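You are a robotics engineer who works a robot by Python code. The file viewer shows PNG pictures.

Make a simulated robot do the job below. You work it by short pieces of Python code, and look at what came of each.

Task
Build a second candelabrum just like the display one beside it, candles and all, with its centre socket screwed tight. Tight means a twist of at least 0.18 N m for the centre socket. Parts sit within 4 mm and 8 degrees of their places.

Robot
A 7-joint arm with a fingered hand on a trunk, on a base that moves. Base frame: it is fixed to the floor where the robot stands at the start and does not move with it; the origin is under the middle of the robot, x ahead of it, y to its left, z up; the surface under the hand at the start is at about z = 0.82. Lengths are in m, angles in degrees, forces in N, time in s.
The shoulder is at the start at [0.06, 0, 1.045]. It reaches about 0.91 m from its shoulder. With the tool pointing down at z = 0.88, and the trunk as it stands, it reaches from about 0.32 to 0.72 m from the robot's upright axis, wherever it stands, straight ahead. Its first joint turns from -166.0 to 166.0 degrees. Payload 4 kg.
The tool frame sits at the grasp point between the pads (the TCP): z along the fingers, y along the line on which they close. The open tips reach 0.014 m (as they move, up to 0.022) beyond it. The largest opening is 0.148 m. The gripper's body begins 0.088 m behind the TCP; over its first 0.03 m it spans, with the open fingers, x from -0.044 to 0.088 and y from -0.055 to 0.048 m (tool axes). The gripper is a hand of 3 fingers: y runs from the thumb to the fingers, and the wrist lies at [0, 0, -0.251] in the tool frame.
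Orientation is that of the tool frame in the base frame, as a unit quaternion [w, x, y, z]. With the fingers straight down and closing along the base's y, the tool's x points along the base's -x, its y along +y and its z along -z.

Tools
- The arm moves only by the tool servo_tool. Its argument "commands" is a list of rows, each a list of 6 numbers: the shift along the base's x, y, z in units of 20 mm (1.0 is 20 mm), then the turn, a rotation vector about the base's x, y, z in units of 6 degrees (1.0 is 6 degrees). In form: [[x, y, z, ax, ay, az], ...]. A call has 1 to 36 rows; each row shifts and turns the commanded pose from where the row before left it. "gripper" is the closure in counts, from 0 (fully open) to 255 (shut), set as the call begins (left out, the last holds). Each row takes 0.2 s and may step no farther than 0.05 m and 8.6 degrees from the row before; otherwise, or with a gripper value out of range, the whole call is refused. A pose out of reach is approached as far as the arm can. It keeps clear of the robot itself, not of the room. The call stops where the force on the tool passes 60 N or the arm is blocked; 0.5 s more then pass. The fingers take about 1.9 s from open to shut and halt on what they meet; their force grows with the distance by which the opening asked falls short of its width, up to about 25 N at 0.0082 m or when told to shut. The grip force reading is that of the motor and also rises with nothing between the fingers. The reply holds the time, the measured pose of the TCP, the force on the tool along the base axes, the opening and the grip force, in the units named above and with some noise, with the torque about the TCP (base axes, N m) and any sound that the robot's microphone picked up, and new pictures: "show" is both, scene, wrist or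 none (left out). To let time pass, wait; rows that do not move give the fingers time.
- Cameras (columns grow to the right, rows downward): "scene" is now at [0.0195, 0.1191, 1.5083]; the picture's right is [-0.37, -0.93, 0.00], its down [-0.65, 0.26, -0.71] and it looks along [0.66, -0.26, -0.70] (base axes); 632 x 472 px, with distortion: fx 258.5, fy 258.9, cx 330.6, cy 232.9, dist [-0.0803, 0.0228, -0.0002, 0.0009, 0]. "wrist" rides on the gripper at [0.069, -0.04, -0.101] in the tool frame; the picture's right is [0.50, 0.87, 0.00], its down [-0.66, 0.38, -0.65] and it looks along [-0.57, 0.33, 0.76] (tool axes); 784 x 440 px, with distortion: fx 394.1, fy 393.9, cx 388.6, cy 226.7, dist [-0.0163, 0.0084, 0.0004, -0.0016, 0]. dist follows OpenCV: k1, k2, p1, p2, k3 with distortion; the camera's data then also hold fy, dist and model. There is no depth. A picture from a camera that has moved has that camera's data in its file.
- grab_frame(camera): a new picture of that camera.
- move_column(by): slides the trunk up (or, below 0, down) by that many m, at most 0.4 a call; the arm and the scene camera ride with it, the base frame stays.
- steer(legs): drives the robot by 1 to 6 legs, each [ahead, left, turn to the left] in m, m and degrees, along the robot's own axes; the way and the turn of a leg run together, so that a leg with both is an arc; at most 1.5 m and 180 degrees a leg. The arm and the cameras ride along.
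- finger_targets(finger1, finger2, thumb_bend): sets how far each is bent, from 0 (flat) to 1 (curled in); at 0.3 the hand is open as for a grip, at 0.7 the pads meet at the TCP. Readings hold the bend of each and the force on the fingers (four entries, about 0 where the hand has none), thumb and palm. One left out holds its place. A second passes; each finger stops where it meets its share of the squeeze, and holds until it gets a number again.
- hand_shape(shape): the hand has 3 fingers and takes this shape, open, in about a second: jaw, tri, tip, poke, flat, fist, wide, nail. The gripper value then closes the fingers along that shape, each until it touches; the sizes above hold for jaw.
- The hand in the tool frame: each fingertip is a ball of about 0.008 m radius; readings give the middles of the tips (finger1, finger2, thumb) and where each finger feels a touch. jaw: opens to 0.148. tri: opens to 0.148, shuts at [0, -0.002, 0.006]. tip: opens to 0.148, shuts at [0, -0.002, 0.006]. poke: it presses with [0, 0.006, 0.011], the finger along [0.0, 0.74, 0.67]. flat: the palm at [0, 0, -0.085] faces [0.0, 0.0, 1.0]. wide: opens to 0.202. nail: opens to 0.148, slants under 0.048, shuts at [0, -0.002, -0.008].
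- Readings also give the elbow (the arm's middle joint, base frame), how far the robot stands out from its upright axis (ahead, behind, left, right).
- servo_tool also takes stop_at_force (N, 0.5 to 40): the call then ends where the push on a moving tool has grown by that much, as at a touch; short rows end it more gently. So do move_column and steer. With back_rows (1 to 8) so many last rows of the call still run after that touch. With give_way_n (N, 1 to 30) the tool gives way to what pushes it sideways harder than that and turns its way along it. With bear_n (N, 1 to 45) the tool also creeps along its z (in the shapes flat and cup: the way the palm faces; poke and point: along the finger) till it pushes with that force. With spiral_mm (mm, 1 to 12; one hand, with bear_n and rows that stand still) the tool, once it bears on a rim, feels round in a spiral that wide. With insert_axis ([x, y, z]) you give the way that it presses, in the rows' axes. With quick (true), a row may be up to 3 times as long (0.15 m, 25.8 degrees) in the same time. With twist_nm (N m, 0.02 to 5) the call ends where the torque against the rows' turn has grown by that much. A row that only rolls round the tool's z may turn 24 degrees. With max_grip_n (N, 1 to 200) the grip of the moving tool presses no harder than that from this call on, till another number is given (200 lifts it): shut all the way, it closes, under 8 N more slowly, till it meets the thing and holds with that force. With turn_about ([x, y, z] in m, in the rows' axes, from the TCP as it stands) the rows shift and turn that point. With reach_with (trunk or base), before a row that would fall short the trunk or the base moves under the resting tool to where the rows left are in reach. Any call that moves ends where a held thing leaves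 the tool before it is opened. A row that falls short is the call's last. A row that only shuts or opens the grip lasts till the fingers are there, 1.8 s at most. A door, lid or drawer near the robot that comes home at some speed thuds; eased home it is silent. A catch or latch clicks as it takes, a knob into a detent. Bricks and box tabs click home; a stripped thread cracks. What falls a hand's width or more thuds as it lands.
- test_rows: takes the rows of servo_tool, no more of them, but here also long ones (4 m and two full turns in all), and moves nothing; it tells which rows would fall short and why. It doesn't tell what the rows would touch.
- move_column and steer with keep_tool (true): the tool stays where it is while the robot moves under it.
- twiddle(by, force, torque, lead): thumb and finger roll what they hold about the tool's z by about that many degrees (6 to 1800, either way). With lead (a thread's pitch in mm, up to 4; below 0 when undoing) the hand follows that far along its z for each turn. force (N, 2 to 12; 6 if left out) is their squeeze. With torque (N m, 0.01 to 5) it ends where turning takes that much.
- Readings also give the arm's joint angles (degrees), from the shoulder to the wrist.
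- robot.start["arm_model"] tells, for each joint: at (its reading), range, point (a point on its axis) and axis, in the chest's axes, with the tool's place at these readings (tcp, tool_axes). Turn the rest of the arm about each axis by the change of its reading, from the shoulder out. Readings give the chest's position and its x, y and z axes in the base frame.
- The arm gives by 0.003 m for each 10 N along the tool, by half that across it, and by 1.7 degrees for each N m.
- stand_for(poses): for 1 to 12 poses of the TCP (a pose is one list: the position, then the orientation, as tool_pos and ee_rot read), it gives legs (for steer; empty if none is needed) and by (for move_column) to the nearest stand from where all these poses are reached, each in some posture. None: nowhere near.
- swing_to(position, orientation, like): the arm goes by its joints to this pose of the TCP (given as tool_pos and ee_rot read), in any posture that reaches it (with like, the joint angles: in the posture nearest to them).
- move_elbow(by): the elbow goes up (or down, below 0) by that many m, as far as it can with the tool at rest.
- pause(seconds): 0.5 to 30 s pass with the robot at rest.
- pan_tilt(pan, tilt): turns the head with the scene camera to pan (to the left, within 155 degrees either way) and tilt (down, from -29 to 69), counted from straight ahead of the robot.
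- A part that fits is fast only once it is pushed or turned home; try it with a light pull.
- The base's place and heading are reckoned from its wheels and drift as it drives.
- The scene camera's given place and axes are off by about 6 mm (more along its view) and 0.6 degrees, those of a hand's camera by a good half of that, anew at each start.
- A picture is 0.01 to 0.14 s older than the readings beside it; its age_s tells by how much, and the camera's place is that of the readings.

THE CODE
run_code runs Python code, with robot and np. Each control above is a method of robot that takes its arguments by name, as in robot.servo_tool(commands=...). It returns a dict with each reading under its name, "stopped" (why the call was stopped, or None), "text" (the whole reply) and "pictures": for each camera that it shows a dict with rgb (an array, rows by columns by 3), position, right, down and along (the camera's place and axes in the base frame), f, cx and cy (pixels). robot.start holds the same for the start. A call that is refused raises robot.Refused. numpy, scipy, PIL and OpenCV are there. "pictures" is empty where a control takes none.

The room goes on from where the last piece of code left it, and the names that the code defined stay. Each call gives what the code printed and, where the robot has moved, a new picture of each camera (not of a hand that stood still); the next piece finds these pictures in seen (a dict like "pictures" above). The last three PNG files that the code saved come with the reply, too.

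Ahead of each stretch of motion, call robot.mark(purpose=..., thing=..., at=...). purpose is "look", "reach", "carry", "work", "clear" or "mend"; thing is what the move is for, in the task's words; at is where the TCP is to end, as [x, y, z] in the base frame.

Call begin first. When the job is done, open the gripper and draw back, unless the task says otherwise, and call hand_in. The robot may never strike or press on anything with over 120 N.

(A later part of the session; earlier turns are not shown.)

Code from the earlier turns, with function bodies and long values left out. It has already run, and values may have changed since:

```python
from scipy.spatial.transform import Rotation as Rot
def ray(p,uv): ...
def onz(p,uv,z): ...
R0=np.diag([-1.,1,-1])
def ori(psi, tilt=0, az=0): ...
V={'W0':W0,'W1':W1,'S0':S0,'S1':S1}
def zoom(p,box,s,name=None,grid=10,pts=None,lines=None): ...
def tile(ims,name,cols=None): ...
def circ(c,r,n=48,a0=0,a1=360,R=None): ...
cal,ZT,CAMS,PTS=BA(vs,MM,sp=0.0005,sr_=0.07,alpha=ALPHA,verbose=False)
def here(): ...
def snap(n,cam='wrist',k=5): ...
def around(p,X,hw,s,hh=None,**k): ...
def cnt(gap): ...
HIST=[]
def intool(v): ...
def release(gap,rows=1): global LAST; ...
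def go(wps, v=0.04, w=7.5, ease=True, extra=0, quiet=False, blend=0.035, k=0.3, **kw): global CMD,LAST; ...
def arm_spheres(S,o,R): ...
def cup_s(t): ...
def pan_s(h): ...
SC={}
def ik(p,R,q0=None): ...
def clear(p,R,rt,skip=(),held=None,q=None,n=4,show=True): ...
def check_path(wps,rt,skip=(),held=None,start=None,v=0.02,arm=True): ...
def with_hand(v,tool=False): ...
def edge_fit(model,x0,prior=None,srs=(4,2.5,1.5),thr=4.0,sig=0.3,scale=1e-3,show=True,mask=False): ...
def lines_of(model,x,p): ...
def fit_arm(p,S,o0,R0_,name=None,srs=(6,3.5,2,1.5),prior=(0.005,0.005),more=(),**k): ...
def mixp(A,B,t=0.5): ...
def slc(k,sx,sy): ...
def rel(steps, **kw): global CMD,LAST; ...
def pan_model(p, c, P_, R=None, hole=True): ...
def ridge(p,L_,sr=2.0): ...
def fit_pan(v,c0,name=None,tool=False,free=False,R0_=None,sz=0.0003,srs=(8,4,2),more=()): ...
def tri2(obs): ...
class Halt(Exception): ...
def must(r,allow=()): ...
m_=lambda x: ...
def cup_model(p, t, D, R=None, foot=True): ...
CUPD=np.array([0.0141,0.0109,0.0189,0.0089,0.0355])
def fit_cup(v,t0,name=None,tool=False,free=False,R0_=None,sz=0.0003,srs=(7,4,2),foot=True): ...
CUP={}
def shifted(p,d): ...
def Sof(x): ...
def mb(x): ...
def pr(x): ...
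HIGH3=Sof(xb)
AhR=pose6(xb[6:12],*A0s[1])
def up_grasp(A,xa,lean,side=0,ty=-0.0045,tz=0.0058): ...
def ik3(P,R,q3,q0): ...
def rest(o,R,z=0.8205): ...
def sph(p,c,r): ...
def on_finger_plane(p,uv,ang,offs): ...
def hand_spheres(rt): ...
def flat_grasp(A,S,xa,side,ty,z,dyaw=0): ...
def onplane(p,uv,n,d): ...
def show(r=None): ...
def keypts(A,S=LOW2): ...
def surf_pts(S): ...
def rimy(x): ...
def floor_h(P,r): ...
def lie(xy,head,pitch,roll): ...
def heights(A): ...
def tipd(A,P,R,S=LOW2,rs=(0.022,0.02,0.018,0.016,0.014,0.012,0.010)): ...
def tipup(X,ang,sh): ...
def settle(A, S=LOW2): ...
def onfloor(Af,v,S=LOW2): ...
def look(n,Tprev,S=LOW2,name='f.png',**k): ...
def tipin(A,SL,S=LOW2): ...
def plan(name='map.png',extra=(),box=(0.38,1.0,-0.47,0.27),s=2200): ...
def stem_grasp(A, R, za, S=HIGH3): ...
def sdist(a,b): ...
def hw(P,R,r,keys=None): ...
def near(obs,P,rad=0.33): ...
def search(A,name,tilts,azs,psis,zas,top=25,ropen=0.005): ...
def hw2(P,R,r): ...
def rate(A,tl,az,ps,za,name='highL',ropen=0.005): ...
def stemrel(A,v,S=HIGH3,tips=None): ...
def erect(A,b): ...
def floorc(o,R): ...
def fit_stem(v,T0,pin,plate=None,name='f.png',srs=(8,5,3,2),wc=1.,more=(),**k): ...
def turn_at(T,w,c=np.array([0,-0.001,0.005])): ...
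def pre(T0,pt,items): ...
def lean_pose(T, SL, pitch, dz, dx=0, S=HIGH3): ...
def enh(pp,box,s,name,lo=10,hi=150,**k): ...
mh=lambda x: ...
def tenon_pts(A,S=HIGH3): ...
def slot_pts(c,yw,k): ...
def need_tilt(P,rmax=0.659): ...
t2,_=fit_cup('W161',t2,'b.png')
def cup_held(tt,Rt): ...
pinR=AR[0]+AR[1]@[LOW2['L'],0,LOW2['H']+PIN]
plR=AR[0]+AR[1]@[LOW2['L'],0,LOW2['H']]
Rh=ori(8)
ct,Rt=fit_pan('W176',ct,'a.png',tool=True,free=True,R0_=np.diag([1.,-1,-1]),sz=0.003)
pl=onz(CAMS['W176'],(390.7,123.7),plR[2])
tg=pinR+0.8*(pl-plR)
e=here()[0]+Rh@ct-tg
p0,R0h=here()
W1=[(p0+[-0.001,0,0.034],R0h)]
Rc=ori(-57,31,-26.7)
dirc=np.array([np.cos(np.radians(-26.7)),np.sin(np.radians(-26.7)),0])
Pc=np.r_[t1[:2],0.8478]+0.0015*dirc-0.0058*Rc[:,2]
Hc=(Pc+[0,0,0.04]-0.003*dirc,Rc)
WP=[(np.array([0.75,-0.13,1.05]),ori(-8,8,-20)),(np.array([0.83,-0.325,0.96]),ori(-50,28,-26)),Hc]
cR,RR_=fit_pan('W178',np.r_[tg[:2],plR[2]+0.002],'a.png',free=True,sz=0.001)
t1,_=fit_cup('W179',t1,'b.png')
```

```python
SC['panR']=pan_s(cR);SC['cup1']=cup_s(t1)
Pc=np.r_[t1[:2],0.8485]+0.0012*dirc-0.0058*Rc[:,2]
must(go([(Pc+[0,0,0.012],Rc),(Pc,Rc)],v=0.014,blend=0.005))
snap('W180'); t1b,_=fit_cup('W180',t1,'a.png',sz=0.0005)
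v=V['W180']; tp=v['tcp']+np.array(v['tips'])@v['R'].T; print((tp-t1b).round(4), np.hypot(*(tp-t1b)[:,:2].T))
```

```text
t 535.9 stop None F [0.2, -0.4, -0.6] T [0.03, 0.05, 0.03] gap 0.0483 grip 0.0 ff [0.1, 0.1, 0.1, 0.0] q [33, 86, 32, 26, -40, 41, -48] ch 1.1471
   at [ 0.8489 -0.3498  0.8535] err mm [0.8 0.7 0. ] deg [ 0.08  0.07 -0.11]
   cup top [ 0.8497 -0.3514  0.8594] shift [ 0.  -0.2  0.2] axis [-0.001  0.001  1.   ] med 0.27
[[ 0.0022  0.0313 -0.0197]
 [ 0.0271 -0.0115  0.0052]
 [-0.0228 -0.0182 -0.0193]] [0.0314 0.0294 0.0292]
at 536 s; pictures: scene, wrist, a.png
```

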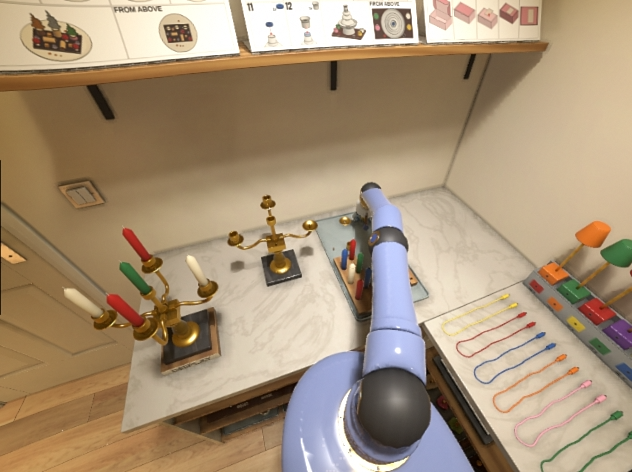

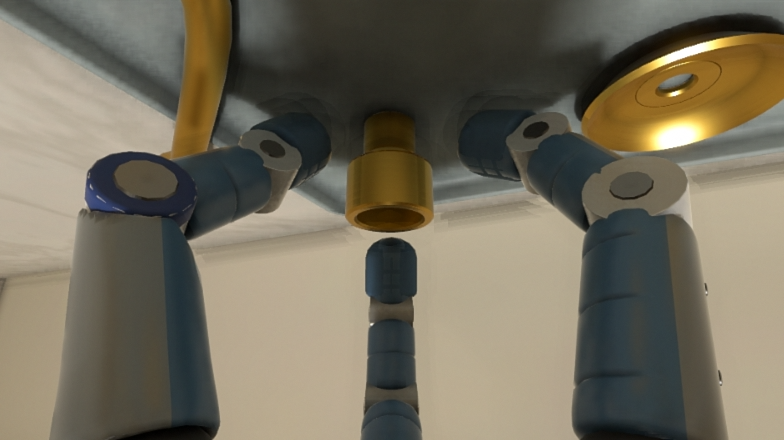

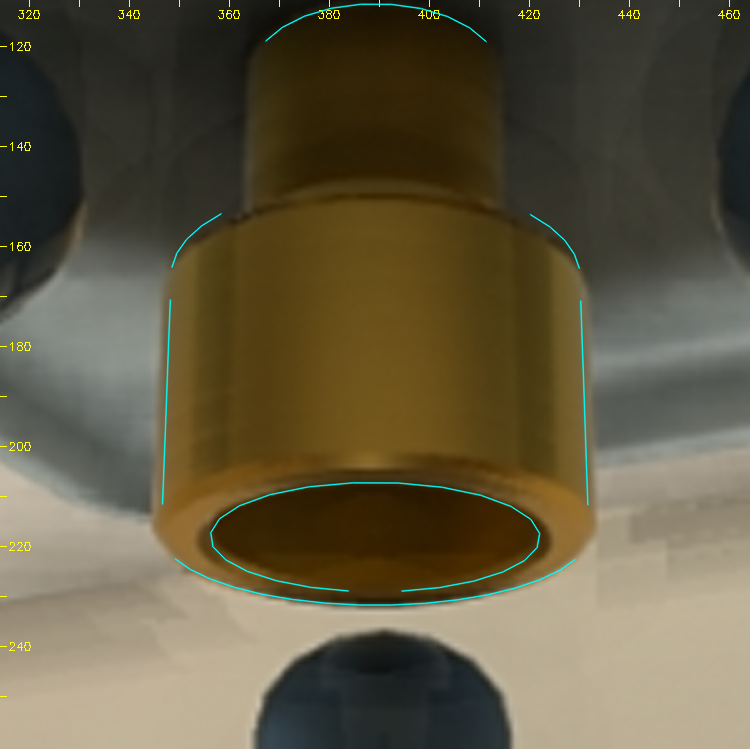

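```python
r=rel([([0,-0.0005,-0.0007],1),([0,0,0],6)],gripper=cnt(0.017),max_grip_n=6); show()
snap('W181')
zoom(V['W181'],(300,100,480,270),5,'b.png')
v=V['W181']; R0c=v['R'].T@ori(0,17,-26.7)@R0.T; 
tt0=np.array([0,0,0.0055])+0.009*R0c[:,2]
tt,Rt=fit_cup('W181',tt0,'a.png',tool=True,free=True,R0_=R0c,sz=0.002,srs=(10,6,3,2)); print(v['R']@Rt[:,2], np.degrees(np.arccos(-Rt[2,2])))
```

```text
t 537.9 stop None F [-0.6, -0.4, -0.2] T [0.01, -0.02, -0.01] gap 0.0274 grip 6.0 ff [5.3, 3.1, 5.9, 0.2] q [33, 86, 32, 25, -40, 41, -48] ch 1.1471
   >> mean force: [-0.08, 0.1, -0.01]
   >> touch: [[0.0147, 0.0071, 0.0057], [-0.0121, 0.0058, 0.0025], [0.0008, -0.0146, 0.006]]
   at [ 0.8485 -0.3504  0.8525] moved mm [-0.4 -0.6 -1. ] asked [ 0.  -0.5 -0.7]
t 537.9 None z 0.8523 F [-0.6, -0.4, -0.2] gap 0.0274 grip 6.0 [5.3, 3.1, 0.1, 0.0, 5.9, 0.2] 
    tips [[18.0, 10.9, 6.4], [-17.1, 9.8, 5.1], [-0.3, -20.8, 4.6]] 
    touch [[14.7, 7.1, 5.7], [-12.1, 5.8, 2.5], [0.8, -14.6, 6.0]]
   cup top [ 0.0011 -0.0005 -0.0107] shift [ 2.9 -1.6 -7.4] axis [-0.144  0.089 -0.986] med 0.32
[-0.3206  0.1649  0.9327] 9.750984210604802
at 538 s; pictures: scene, wrist, b.png, a.png
```

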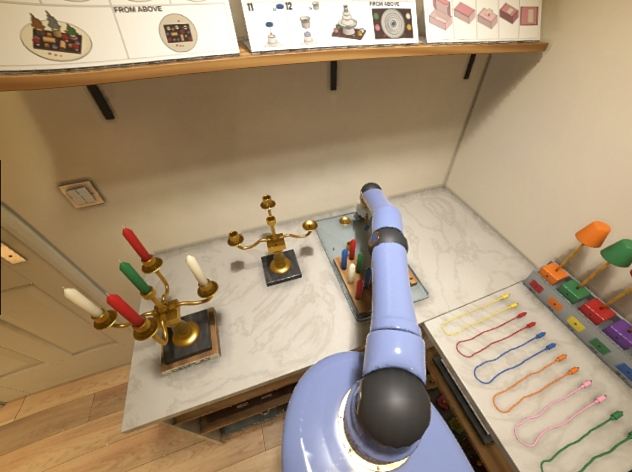

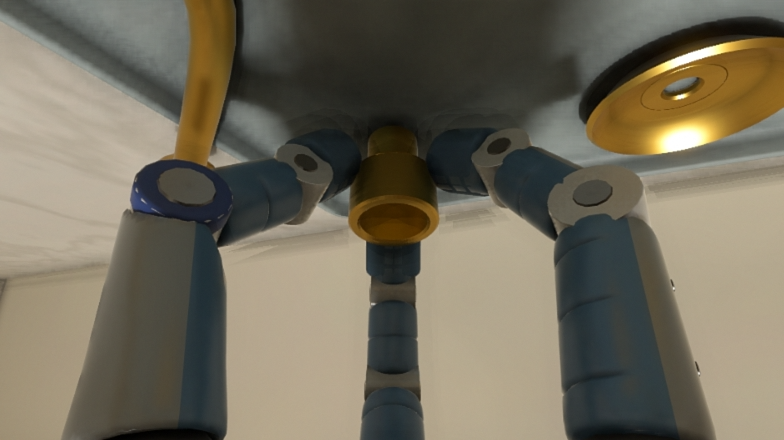

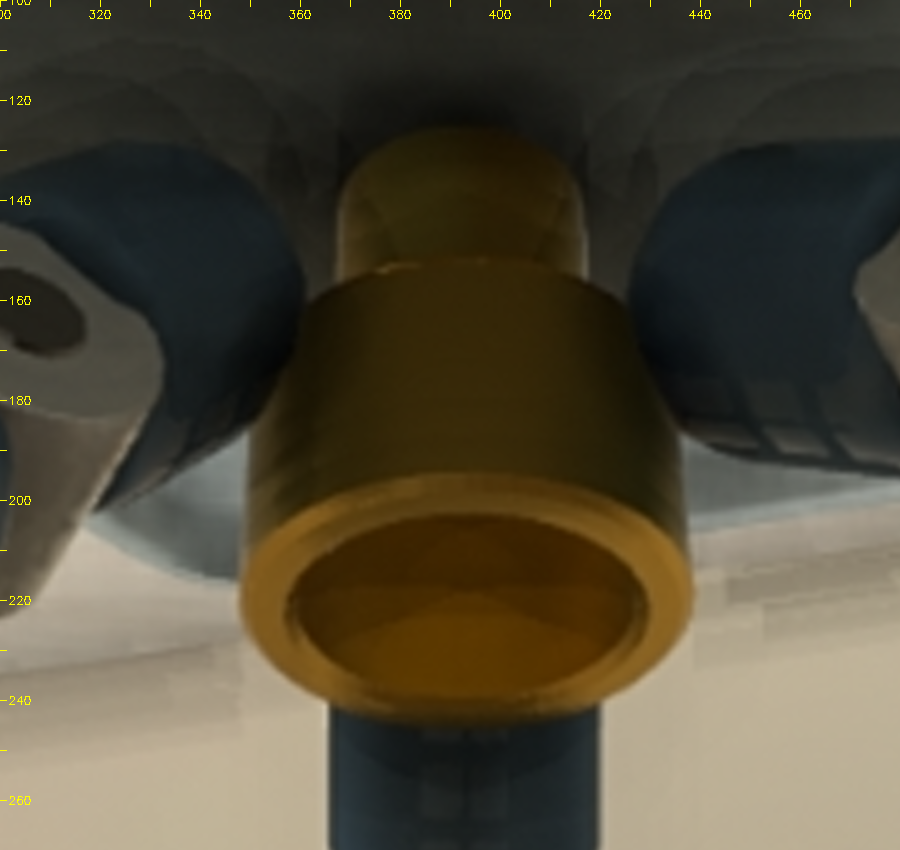

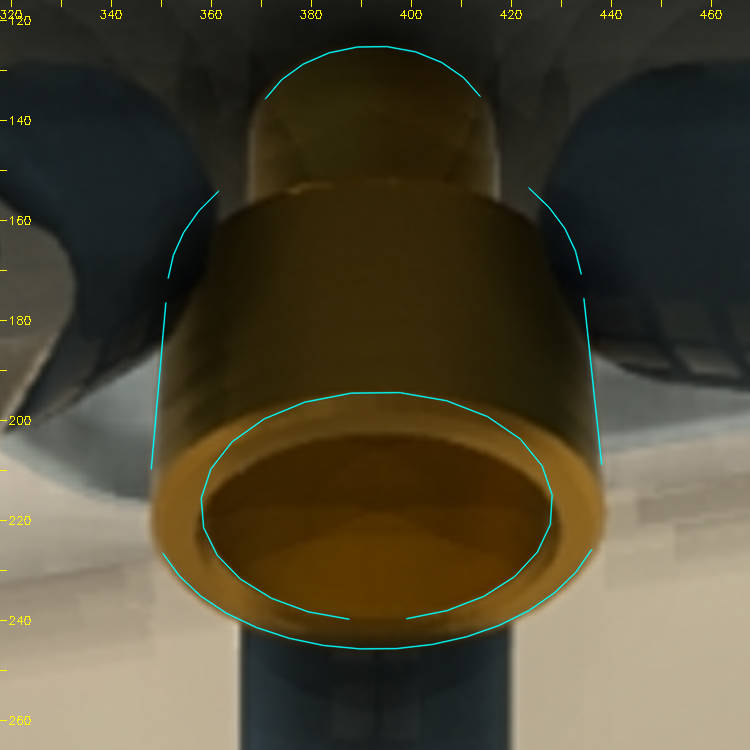

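```python
def cup_model2(p,t,D,R=None,foot=True):
    out=cup_model(p,t,D,R,foot);R=np.eye(3) if R is None else R;e=R.T@(p['position']-t);a=np.degrees(np.arctan2(e[1],e[0]));ro,ri,hb,rf,ht=D;W=lambda l:t+np.array(l)@R.T
    out=[(o[0],o[1]) for o in out]
    out.append((p,W(circ([0,0,-hb],ro,10,a-35,a+35))))
    for sg in (-1,1):
        b=np.radians(a)+sg*np.arccos(min(0.99,rf/np.hypot(e[0],e[1])));u=np.array([np.cos(b),np.sin(b),0]);ax=np.linspace(-ht+0.001,-ht+0.006,4)[:,None]*[0,0,1];out.append((p,W(ax+rf*u)))
    return out
ps=[with_hand('W179'),with_hand('W180'),with_hand('W161')]
m=lambda x:[it for p,t in zip(ps,(t1+x[:3],t1+x[3:6],t2+x[6:9])) for it in cup_model2(p,t,CUPD+x[9:])]
x=edge_fit(m,np.r_[np.zeros(9),0.0004,0.0002,-0.0005,0.0002,0],prior=lambda x:np.r_[x[:9]/np.tile([.003,.003,.0004],3),x[9:]/0.002],srs=(3,2,1.5),thr=4,sig=0.4)
CUP2=CUPD+x[9:];print(CUP2)
tile([around(p,t[None]-[0,0,0.012],75,4,lines=lines_of(m,x,p)) for p,t in zip(ps,(t1,t1,t2))],'a.png')
def fit_cup2(v,t0,R0_,name=None,tool=True,srs=(4,2.5,1.5),pr=(.003,.003,.003,.006,.006)):
    p=with_hand(v,tool);Rf=lambda x:Rot.from_rotvec(R0_@np.r_[x[3:]*20,0]).as_matrix()@R0_
    m=lambda x:cup_model2(p,t0+x[:3],CUP2,Rf(x))
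    x=edge_fit(m,np.zeros(5),prior=lambda x:x/np.array(pr),srs=srs,show=False,thr=4,sig=0.4);t=t0+x[:3]
    print('   cup top',t,'axis',Rf(x)[:,2].round(3),'tilt %.1f'%np.degrees(np.arccos(abs(Rf(x)[2,2]))),'med %.2f'%edge_fit.med,'foot',t-CUP2[4]*Rf(x)[:,2])
    if name: around(p,(t-0.012*Rf(x)[:,2])[None],75,5,lines=lines_of(m,x,p),name=name)
    return t,Rf(x)
pt=intool('W181');o,d=ray(pt,(393.3,221.5));print(o,d)
R0c=V['W181']['R'].T@ori(0,13,-26.7)@R0.T
tt0=o+d*(2*CUP2[0]*394/90.5)/(d@pt['along']);print(tt0)
tt,Rt=fit_cup2('W181',tt0,R0c,'b.png')
```

```text
fit n 271 med px 0.2 x [-0.0004  0.0002 -0.0001 -0.0011  0.0003  0.0004 -0.0001 -0.0001 -0.0001  0.0005 -0.0001 -0.0022  0.0001 -0.0007] sd*1e3 [0.32 0.16 0.24 0.32 0.17 0.14 0.12 0.23 0.32 0.04 0.04 0.07 0.04 0.12]
[0.0146 0.0108 0.0167 0.009  0.0348]
[ 0.0683 -0.0407 -0.1046] [-0.5542  0.3319  0.7633]
[-0.002   0.0014 -0.0078]
   cup top [-0.0018  0.0013 -0.0083] axis [-0.235  0.148 -0.961] tilt 16.1 med 0.23 foot [ 0.0064 -0.0039  0.0251]
at 538 s; pictures: a.png, b.png
```

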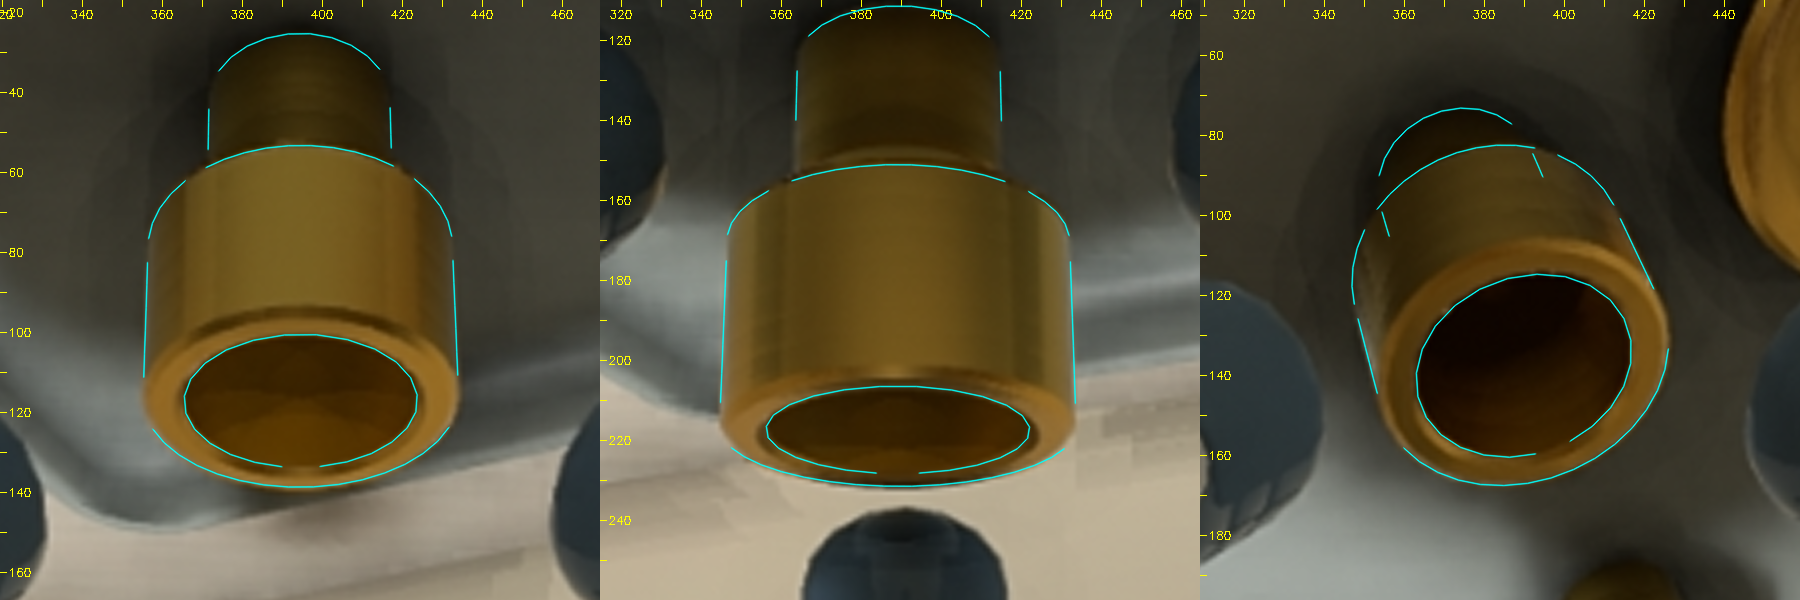

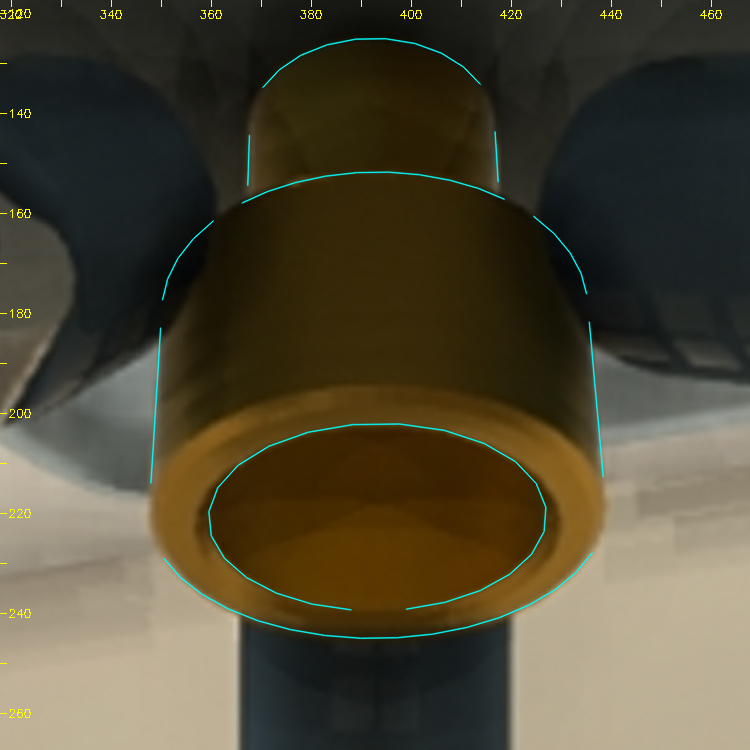

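```python
def plumb(Rt,psi):
    # hand orientation near ori(psi) in which the held axis Rt[:,2] points up
    R=ori(psi);a=R@Rt[:,2];ax=np.cross(a,[0,0,1]);s=np.linalg.norm(ax)
    return Rot.from_rotvec(ax/s*np.arcsin(s)).as_matrix()@R if s>1e-6 else R
pinR=np.r_[cR[:2],pinR[2]]-[0.0007,0.0004,0]
robot.mark(purpose='carry',thing='candle cup',at=[0.712,-0.055,1.031])
p0,R0h=here()
must(go([(p0+[-0.002,0.001,0.025],Rc)],v=0.012)); show()
snap('W182'); tt,Rt=fit_cup2('W182',tt,Rt,'a.png')
foot=tt-CUP2[4]*Rt[:,2]; Rh=plumb(Rt,-35); Ph=pinR+[0,0,0.012]-Rh@foot
print(Rh[:,2],Ph)
WP=[(np.array([0.81,-0.29,0.98]),ori(-52,26,-24)),(np.array([0.735,-0.10,1.08]),mixp((Ph,Rc),(Ph,Rh),0.9)[1]),(Ph,Rh)]
check_path(WP,0.021,skip=('cup1',),held=cup_held(tt,Rt))
clear(cR-Rh@foot,Rh,0.029,skip=('low2',));
```

```text
t 539.1 stop None F [0.3, -0.1, -0.8] T [0.02, -0.01, 0.0] gap 0.0262 grip 6.0 ff [5.3, 2.6, 6.0, 0.0] q [34, 81, 31, 31, -40, 41, -46] ch 1.1471
   >> touch: [[0.0142, 0.0064, 0.0061], [-0.0116, 0.0052, 0.0043], [0.0009, -0.0156, 0.0067]]
   at [ 0.8467 -0.35    0.876 ] err mm [ 0.1 -0.6 -1.5] deg [ 0.12  0.09 -0.1 ]
t 539.1 None z 0.8762 F [0.3, -0.1, -0.8] gap 0.0262 grip 6.0 [5.3, 2.6, 0.1, 0.0, 6.0, 0.0] 
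    tips [[17.5, 9.7, 4.4], [-17.3, 8.8, 4.9], [0.1, -20.6, 5.4]] 
    touch [[14.2, 6.4, 6.1], [-11.6, 5.2, 4.3], [0.9, -15.6, 6.7]]
   cup top [-0.0021 -0.     -0.0079] axis [-0.241  0.099 -0.966] tilt 15.1 med 0.18 foot [ 0.0063 -0.0034  0.0257]
[ 0.2536 -0.0573 -0.9656] [ 0.7127 -0.0542  1.0585]
   path rows 21 max reach 0.647 held/low2 8.2@20 held/panR 24.2@20 thtip/low2 24.4@20 f1tip/low2 25.1@20 f1tip/panR 28.3@20 thtip/panR 29.6@20 q6 max 49 q7 -61..-57
   reach 0.520  f1tip/panR 1.6 thtip/panR 3.0 f1/panR 6.8 th/panR 8.7
at 539 s; pictures: scene, wrist, a.png
```

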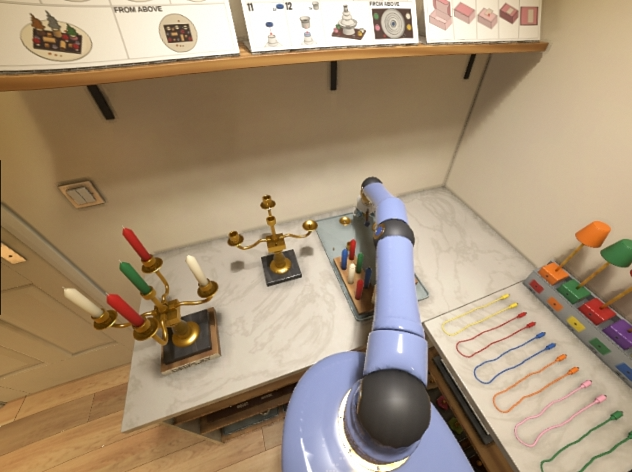

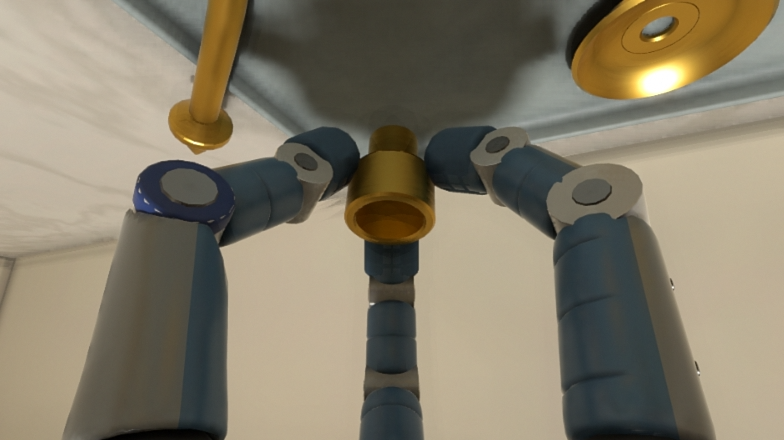

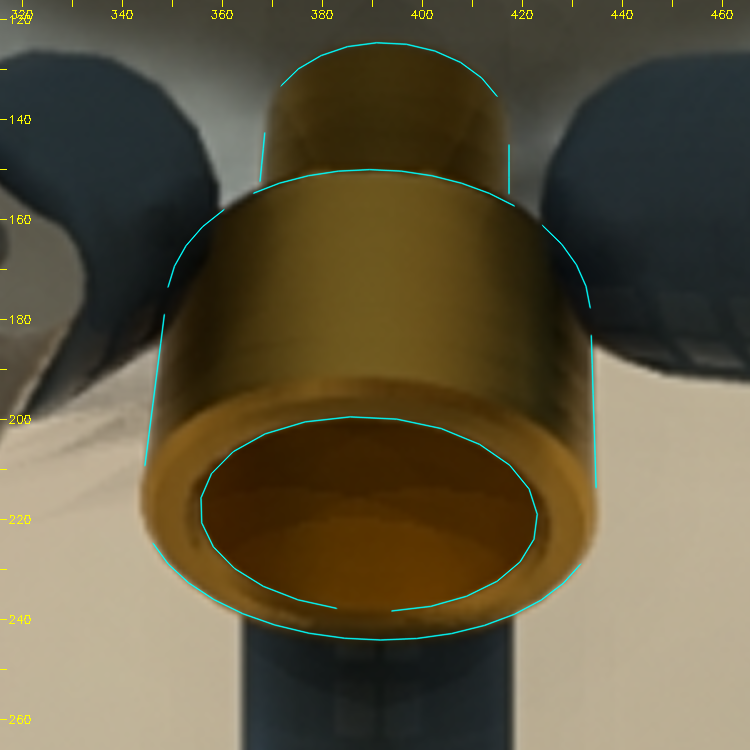

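```python
must(go(WP,v=0.04)); show()
snap('W183'); tt,Rt=fit_cup2('W183',tt,Rt,'a.png',srs=(6,4,2.5,1.5))
foot=tt-CUP2[4]*Rt[:,2]; v=V['W183']
cR2,_=fit_pan('W183',cR,'b.png',R0_=RR_)
print('axis',(v['R']@Rt[:,2]).round(3),'foot-pan',((v['tcp']+v['R']@foot-cR2)*1e3).round(1))
```

```text
t 542.0 stop None F [-0.1, 0.3, -0.5] T [0.02, 0.0, -0.01] gap 0.0256 grip 5.8 ff [5.2, 2.3, 6.0, 0.1] q [35, 37, 45, 87, -36, 53, -35] ch 1.1469
   >> touch: [[0.0136, 0.0063, 0.0058], [-0.0138, 0.0048, 0.0034], [0.0007, -0.0155, 0.0067]]
   at [ 0.7123 -0.0553  1.0583] err mm [-0.3 -1.1 -0.2] deg [ 0.14 -0.04 -0.12]
t 542.0 None z 1.0586 F [-0.1, 0.3, -0.5] gap 0.0256 grip 5.8 [5.2, 2.3, 0.0, 0.1, 6.0, 0.1] 
    tips [[17.5, 9.7, 4.4], [-17.7, 8.6, 5.9], [0.1, -20.6, 5.4]] 
    touch [[13.6, 6.3, 5.8], [-13.8, 4.8, 3.4], [0.7, -15.5, 6.7]]
   cup top [-0.0028  0.0004 -0.0077] axis [-0.253  0.101 -0.962] tilt 15.8 med 0.17 foot [ 0.006  -0.0031  0.0258]
   pan [ 0.7122 -0.056   1.0054] shift [-0.8 -1.4 -0.3] tilt [0.1 0.1] med 0.25
axis [ 0.011 -0.007  1.   ] foot-pan [ 0.2  0.  26.2]
at 542 s; pictures: scene, wrist, a.png, b.png
```

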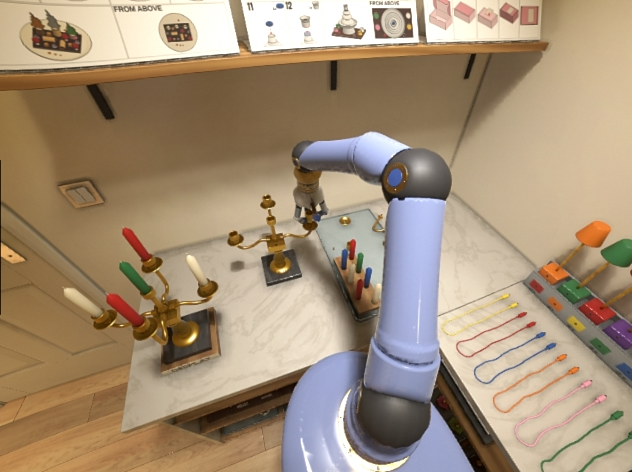

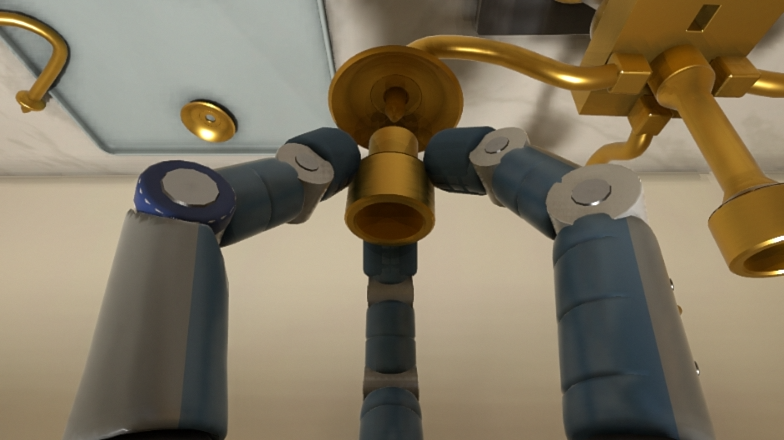

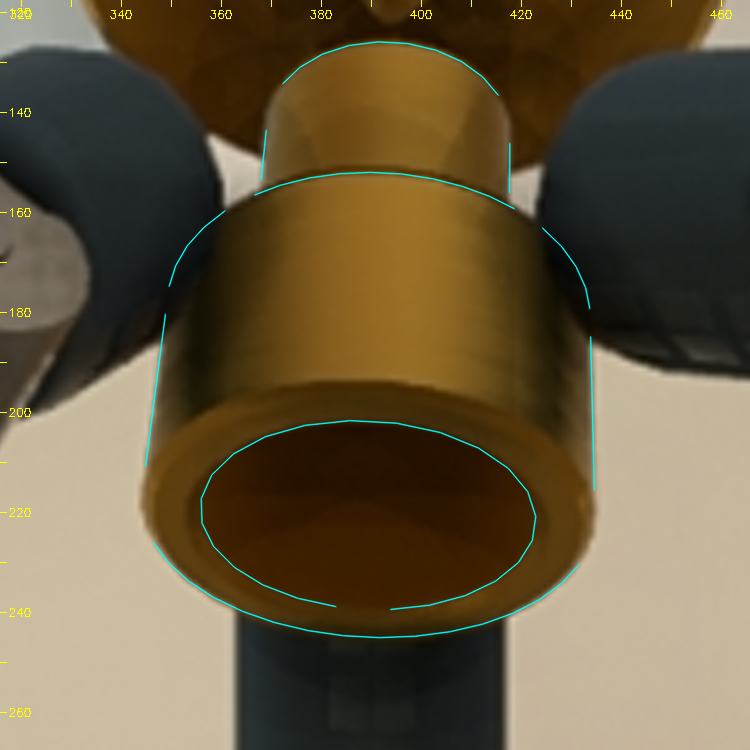

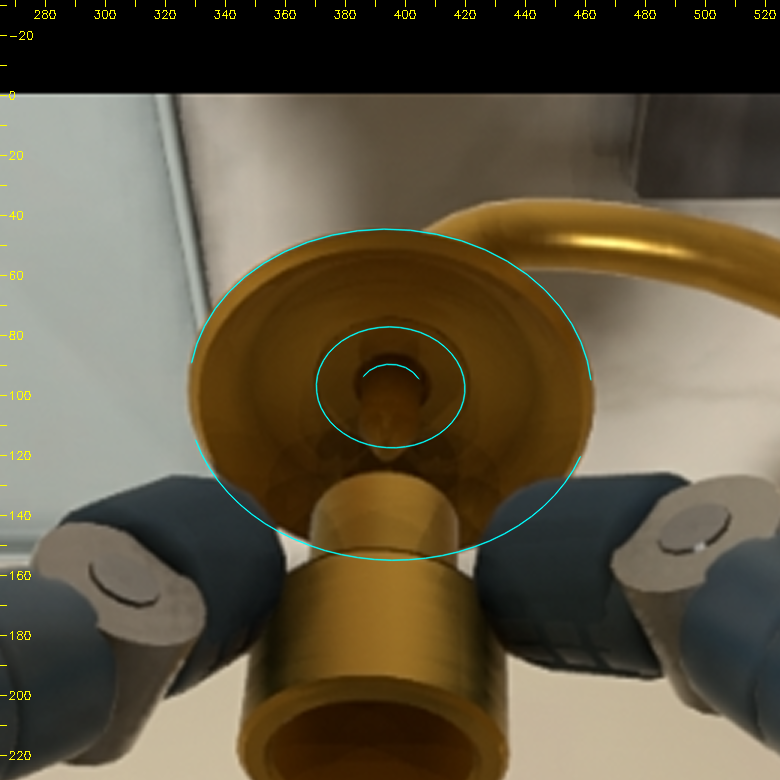

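```python
Rh=plumb(Rt,-35)
tg=np.array([0.7121,-0.0561,0])
r=go([(tg+[0,0,1.0215]-Rh@foot,Rh),(tg+[0,0.0002,1.0035]-Rh@foot,Rh)],v=0.005,ease=False,blend=0.002,stop_at_force=2.5); show()
snap('W184');v=V['W184']
tt2,Rt2=fit_cup2('W184',tt,Rt,'a.png');print('top',v['tcp']+v['R']@tt2,v['R']@Rt2[:,2])
```

```text
t 543.5 stop None F [0.7, 0.0, 1.6] T [-0.01, 0.04, -0.01] gap 0.0256 grip 5.9 ff [5.0, 2.7, 6.1, 0.1] q [34, 38, 43, 90, -38, 49, -33] ch 1.147
   >> touch: [[0.0132, 0.0075, 0.0053], [-0.0142, 0.0045, 0.0036], [0.0005, -0.0151, 0.0065]]
   at [ 0.7105 -0.0557  1.0306] err mm [-1.3 -0.6  0.4] deg [ 0.25  0.13 -0.02]
t 543.5 None z 1.0303 F [0.7, 0.0, 1.6] gap 0.0256 grip 5.9 [5.0, 2.7, 0.0, 0.1, 6.1, 0.1] 
    tips [[17.5, 9.7, 4.4], [-17.7, 8.6, 5.9], [0.1, -20.6, 5.4]] 
    touch [[13.2, 7.5, 5.3], [-14.2, 4.5, 3.6], [0.5, -15.1, 6.5]]
   cup top [-0.0035  0.0003 -0.0088] axis [-0.255  0.081 -0.963] tilt 15.5 med 0.15 foot [ 0.0054 -0.0025  0.0247]
top [ 0.7111 -0.0569  1.0399] [-0.007  -0.0222  0.9997]
at 544 s; pictures: scene, wrist, a.png
```

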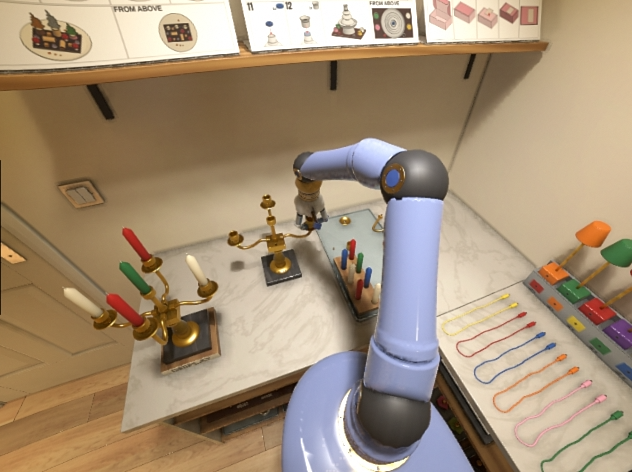

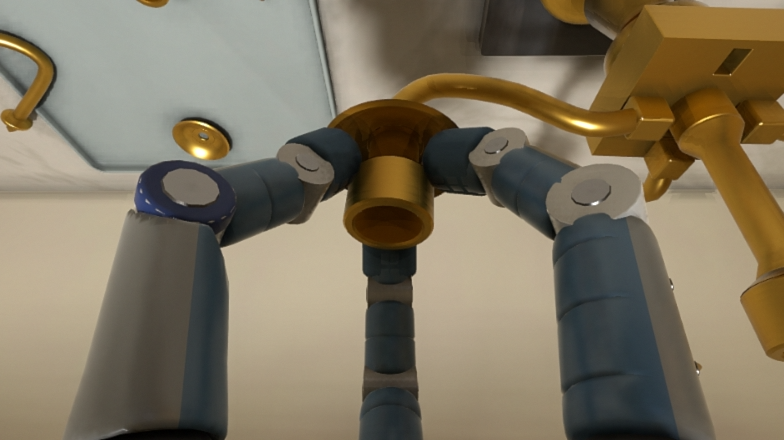

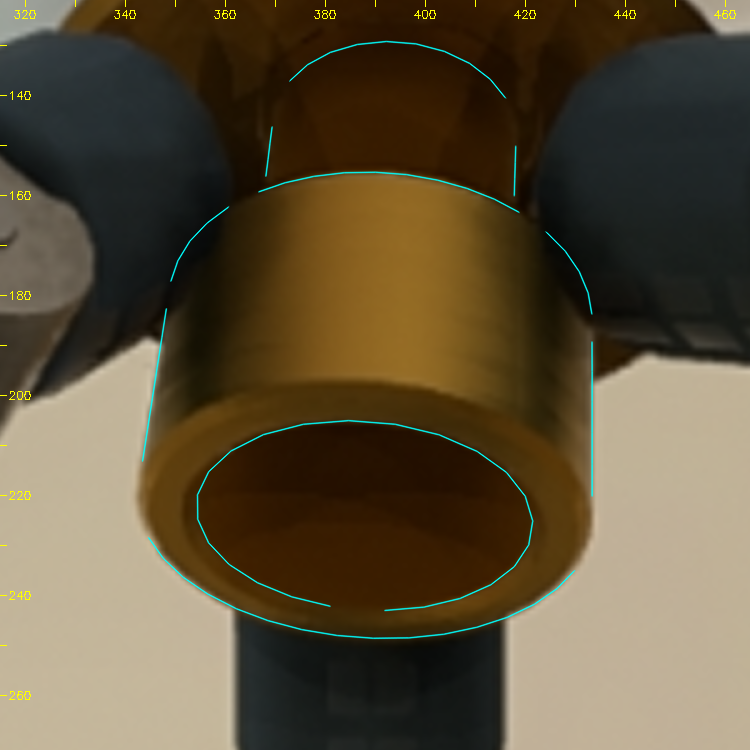

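```python
cupR=np.array([0.7115,-0.0565,1.0400]); SC['cupR']=cup_s(cupR); SC.pop('cup1',None); SC['panR']=pan_s(np.r_[cupR[:2],1.0054])
AhR=fit_arm(with_hand('W152'),HIGH3,*AhR,name='a.png',more=[with_hand(v) for v in ('W161','W183','W184','W182','W180','W179')])
print(AhR); SC['highR']=arm_spheres(HIGH3,*AhR)
for k in V:
    v=V[k]
    if k[0]=='W' and 'tcp' in v and 80<=int(k[1:].rstrip('abcdefg'))<=150:
        z=v['R'][:,2]; rr=np.linalg.norm(np.array(v['tips'])[:,:2],axis=1)
        print(k,v['tcp'].round(3),'tilt %.0f az %.0f'%(np.degrees(np.arccos(-z[2])),np.degrees(np.arctan2(z[1],z[0]))),(rr*1e3).round(0),round(v['tips'][2][2]*1e3))
```

```text
arm fit: shift mm [-0.74 -0.24 -0.27] turn [-0.33  0.52  0.49] med px 0.40 sd [0.03 0.08 0.09] [0.1  0.07 0.04]
(array([ 0.7215, -0.3939,  0.841 ]), array([[ 0.8395,  0.0341,  0.5423],
       [ 0.517 ,  0.2573, -0.8164],
       [-0.1674,  0.9657,  0.1984]]))
W80 [0.736 0.187 1.079] tilt 0 az 96 [39. 39. 39.] 6
W81 [ 0.796 -0.148  0.91 ] tilt 4 az -11 [26. 27. 27.] 6
W82 [ 0.799 -0.148  0.858] tilt 4 az -8 [26. 27. 27.] 6
W83 [ 0.799 -0.148  0.858] tilt 4 az -8 [21. 20. 19.] 6
W84 [ 0.796 -0.147  0.903] tilt 4 az -9 [21. 19. 19.] 6
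W85 [0.738 0.189 1.064] tilt 0 az -56 [21. 19. 19.] 6
W86 [0.736 0.187 1.039] tilt 0 az -26 [21. 19. 19.] 6
W87 [0.736 0.188 1.079] tilt 0 az 2 [27. 26. 27.] 6
W88 [ 0.548 -0.301  0.887] tilt 25 az -110 [21. 22. 21.] 6
W89 [ 0.545 -0.303  0.848] tilt 26 az -108 [21. 22. 21.] 6
W90 [ 0.545 -0.302  0.846] tilt 25 az -108 [ 7.  8. 15.] 6
W91 [ 0.546 -0.302  0.879] tilt 25 az -108 [ 6.  7. 16.] 6
W92 [ 0.719 -0.008  1.01 ] tilt 21 az 74 [ 7.  7. 16.] 6
W93 [ 0.722 -0.006  0.984] tilt 21 az 74 [ 5.  6. 10.] 5
W94 [ 0.722 -0.006  0.984] tilt 21 az 74 [ 5.  6. 10.] 5
W95 [ 0.706 -0.064  0.891] tilt 9 az 171 [20. 19. 21.] 6
W96 [ 0.704 -0.057  0.836] tilt 6 az -160 [13. 14. 28.] 6
W97 [ 0.706 -0.057  0.836] tilt 6 az -160 [ 7.  6. 18.] 5
W98 [ 0.698 -0.059  0.836] tilt 7 az -167 [12. 11. 25.] 4
W99 [ 0.698 -0.059  0.836] tilt 7 az -167 [ 6.  5. 19.] 6
W101 [ 0.705 -0.059  0.885] tilt 0 az -91 [18. 18. 19.] -8
W102 [ 0.707 -0.061  0.826] tilt 0 az 180 [22. 22. 22.] -8
W103 [ 0.707 -0.061  0.826] tilt 0 az 180 [22. 22. 22.] -8
W104 [ 0.707 -0.061  0.823] tilt 0 az -155 [ 8.  8. 16.] -8
W105 [ 0.707 -0.061  0.821] tilt 0 az 114 [16. 16. 17.] -8
W106 [ 0.707 -0.062  0.819] tilt 0 az -146 [12. 11. 16.] -9
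W107 [ 0.707 -0.061  0.828] tilt 0 az 38 [12. 11. 16.] -8
W108 [ 0.707 -0.062  0.835] tilt 0 az 148 [12. 11. 16.] -7
W109 [ 0.707 -0.07   0.836] tilt 0 az 176 [ 8. 10. 10.] -11
W110 [ 0.707 -0.07   0.836] tilt 0 az 174 [ 8. 10. 10.] -11
W111 [ 0.706 -0.058  0.854] tilt 9 az -89 [17. 18. 21.] 5
W112 [ 0.709 -0.06   0.838] tilt 9 az -86 [21. 22. 22.] 6
W113 [ 0.709 -0.06   0.838] tilt 9 az -86 [21. 22. 22.] 6
W114 [ 0.709 -0.062  0.839] tilt 15 az 178 [21. 22. 22.] 6
W115 [ 0.709 -0.063  0.839] tilt 15 az 178 [ 8.  7. 15.] 5
W116 [ 0.709 -0.063  0.839] tilt 15 az 178 [ 8.  7. 15.] 5
W117 [ 0.69  -0.065  0.835] tilt 0 az -175 [22. 21. 22.] 6
W119 [ 0.692 -0.064  0.847] tilt 10 az -146 [ 7.  9. 11.] 6
W120 [ 0.684 -0.072  0.836] tilt 0 az -112 [23. 20. 21.] 7
W121 [ 0.684 -0.069  0.835] tilt 0 az -108 [10. 10. 14.] 6
W122 [ 0.684 -0.069  0.835] tilt 0 az -95 [ 9.  8. 16.] 6
W123 [ 0.685 -0.065  0.847] tilt 11 az -149 [ 9.  7. 16.] 6
W124 [ 0.687 -0.067  0.851] tilt 11 az -149 [ 7.  7. 11.] 6
W125 [ 0.687 -0.067  0.851] tilt 11 az -149 [ 7.  7. 11.] 6
W126 [ 0.704 -0.068  0.834] tilt 0 az -171 [18. 19. 19.] -7
W127 [ 0.705 -0.066  0.819] tilt 0 az -115 [19. 19. 19.] -7
W128 [ 0.704 -0.065  0.82 ] tilt 0 az -136 [ 9. 10. 14.] -9
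W129 [ 0.703 -0.082  0.832] tilt 11 az -153 [10.  9. 14.] -9
W130 [ 0.703 -0.082  0.832] tilt 11 az -153 [10.  9. 14.] -9
W131 [ 0.704 -0.084  0.837] tilt 10 az -152 [10.  9. 14.] -9
W132 [ 0.719 -0.001  1.011] tilt 82 az -7 [10.  9. 14.] -9
W133 [ 0.724 -0.001  1.006] tilt 84 az -8 [10.  9. 14.] -9
W134 [ 0.724 -0.002  1.   ] tilt 84 az -8 [10. 11. 14.] -9
W135 [ 0.724 -0.     0.982] tilt 84 az -8 [10. 10. 14.] -10
W136 [ 0.656 -0.004  0.999] tilt 84 az -8 [20. 20. 19.] -8
W137 [ 0.817 -0.13   0.877] tilt 36 az -0 [19. 18. 19.] 6
W138 [ 0.82  -0.128  0.846] tilt 36 az 0 [19. 18. 19.] 6
W139 [ 0.846 -0.137  0.877] tilt 22 az -11 [12.  4. 13.] 5
W140 [ 0.827 -0.133  0.855] tilt 35 az -1 [19. 18. 18.] 6
W141 [ 0.818 -0.13   0.846] tilt 44 az 2 [19. 18. 17.] 4
W142 [ 0.829 -0.133  0.867] tilt 41 az -4 [11. 10. 12.] 5
W143 [ 0.853 -0.134  0.887] tilt 28 az -18 [10.  9. 10.] 4
W144 [0.805 0.054 1.071] tilt 7 az 27 [10. 10.  9.] 4
W145 [0.806 0.056 1.059] tilt 7 az 37 [10. 10.  9.] 4
W146 [0.805 0.055 1.057] tilt 6 az 37 [10. 10.  8.] 3
W147 [0.807 0.055 1.051] tilt 6 az 37 [10. 10.  8.] 3
W148 [0.813 0.055 1.032] tilt 6 az 37 [10. 10.  8.] 3
W149 [0.813 0.054 1.032] tilt 6 az 37 [10. 10.  8.] 3
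W150 [0.812 0.056 1.031] tilt 6 az 37 [26. 25. 26.] 6
at 544 s; pictures: a.png
```

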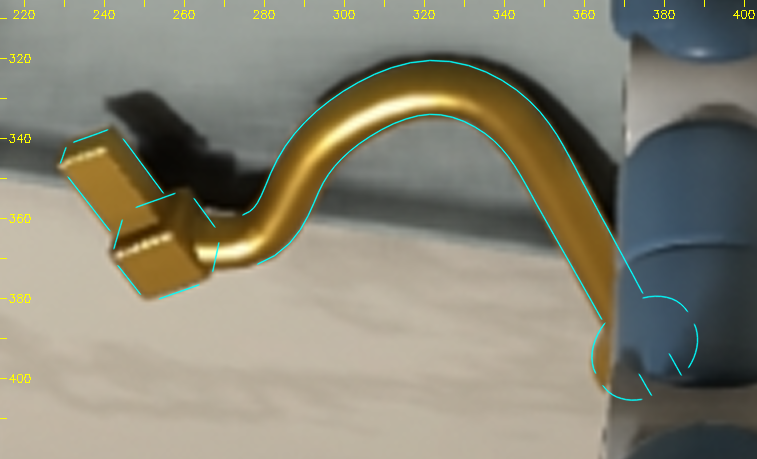

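```python
tile([V[k]['rgb'] for k in ('W126','W127','W128','W129','W131','W132','W134','W135')],'a.png',2)
for i,h in enumerate(HIST):
    r=h['r']
    if 385<r['time_s']<445:
        z=h['R'][:,2]
        print(i,r['time_s'],np.round(h['p'],4),'tilt %.0f'%np.degrees(np.arccos(-z[2])),'F',r['force'],'gap',r['finger_gap'],r['grip_force'],r['finger forces'][:2],r['finger forces'][4],'touch',[None if t is None else (np.array(t)*1e3).round(1).tolist() for t in (r.get('touch') or [])],(r['stopped'] or '')[:40])
```

```text
87 389.6 [ 0.689  -0.0652  0.8351] tilt 0 F [0.6, 0.7, 1.0] gap 0.029 0.0 [0.0, 1.3] 0.0 touch [None, [-18.9, 8.7, 14.9], None] 
88 390.5 [ 0.6896 -0.0652  0.8349] tilt 0 F [0.0, 0.2, 2.2] gap 0.0283 0.0 [0.1, 1.5] 0.0 touch [None, [-18.2, 8.2, 15.1], None] stopped in row 1: the force on the tool 
89 393.9 [ 0.6917 -0.0643  0.8471] tilt 10 F [0.1, 0.8, -0.2] gap 0.0016 0.2 [0.1, 0.0] 0.0 touch [] stopped in row 4: the held thing left th
90 395.0 [ 0.6851 -0.0694  0.8465] tilt 2 F [0.1, 0.7, 0.0] gap 0.0257 0.1 [0.0, 0.0] 0.0 touch [] 
91 396.6 [ 0.6841 -0.072   0.8359] tilt 0 F [-0.8, -0.1, 0.5] gap 0.026 0.1 [0.8, 0.5] 0.0 touch [[16.1, 12.9, 15.1], [-17.5, 6.0, 11.4], None] stopped in row 4: the force on the tool 
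92 403.8 [ 0.6848 -0.0653  0.8468] tilt 11 F [-0.6, 1.1, -0.2] gap 0.01 6.1 [0.0, 5.9] 5.4 touch [None, [-1.1, 2.0, 6.0], [-0.7, -10.9, 6.5]] 
93 404.8 [ 0.6867 -0.0667  0.8506] tilt 11 F [-0.8, 0.3, -0.1] gap 0.0 0.0 [0.1, 0.0] 0.0 touch [] stopped in row 3: the held thing left th
94 406.2 [ 0.7027 -0.0667  0.8676] tilt 0 F [-0.2, 0.0, -0.5] gap 0.029 0.0 [0.0, 0.1] 0.0 touch [] 
95 409.0 [ 0.7034 -0.0668  0.8603] tilt 0 F [-0.6, -0.2, 0.1] gap 0.0485 0.1 [0.0, 0.1] 0.0 touch [] 
96 410.5 [ 0.7045 -0.0677  0.8344] tilt 0 F [-0.4, 0.4, 0.4] gap 0.021 0.1 [0.0, 0.1] 0.0 touch [] 
97 411.7 [ 0.704  -0.0667  0.8203] tilt 0 F [-0.8, -1.2, 0.0] gap 0.021 0.0 [0.1, 0.8] 0.1 touch [None, [-40.4, 18.2, -9.0], None] 
98 417.1 [ 0.7033 -0.082   0.8324] tilt 11 F [-0.4, -0.5, -0.4] gap 0.0109 13.9 [8.7, 9.6] 17.0 touch [[7.9, -0.5, -9.0], [-7.0, -1.2, -6.8], [-0.1, -10.1, -8.6]] 
99 419.6 [ 0.7036 -0.0839  0.8364] tilt 10 F [-0.2, -0.1, -1.3] gap 0.0104 13.9 [9.0, 9.2] 17.1 touch [[6.9, 0.7, -9.1], [-6.7, -0.8, -5.5], [0.2, -10.5, -8.4]] 
100 428.0 [ 0.7191 -0.0014  1.0114] tilt 82 F [-0.1, -0.7, -1.4] gap 0.0105 14.1 [9.3, 9.4] 17.2 touch [[6.2, -0.4, -7.8], [-7.1, -0.7, -6.0], [0.0, -9.1, -8.2]] 
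101 429.0 [ 0.7241 -0.0011  1.0057] tilt 84 F [-0.4, 0.0, -0.5] gap 0.0105 14.3 [9.3, 9.4] 17.2 touch [[7.4, 0.0, -7.8], [-7.5, -1.3, -5.2], [-0.4, -9.1, -7.2]] 
102 430.4 [ 0.7241 -0.0021  1.0001] tilt 84 F [0.2, -0.3, -0.8] gap 0.0108 14.1 [9.9, 9.5] 17.9 touch [[7.0, -0.1, -7.9], [-6.3, -1.8, -4.8], [-0.3, -9.9, -8.2]] 
103 433.1 [ 0.7243 -0.      0.9825] tilt 84 F [-0.3, -1.1, 1.7] gap 0.0109 13.8 [10.6, 9.4] 17.0 touch [[7.0, 0.5, -9.2], [-7.4, -1.1, -4.9], [-1.5, -9.1, -7.3]] stopped in row 10: the force on the tool
104 436.1 [ 0.6563 -0.0037  0.9987] tilt 84 F [0.3, 0.0, -0.5] gap 0.0228 0.2 [0.1, 0.1] 0.0 touch [] 
105 440.9 [ 0.8172 -0.1297  0.8771] tilt 36 F [0.0, -1.1, -0.1] gap 0.0218 0.1 [0.1, 0.1] 0.0 touch [] 
106 442.5 [ 0.82   -0.1279  0.8459] tilt 36 F [0.0, -0.4, 0.4] gap 0.0218 0.0 [0.0, 0.0] 0.6 touch [None, None, [4.7, -20.3, 14.3]]
at 544 s; pictures: a.png
```

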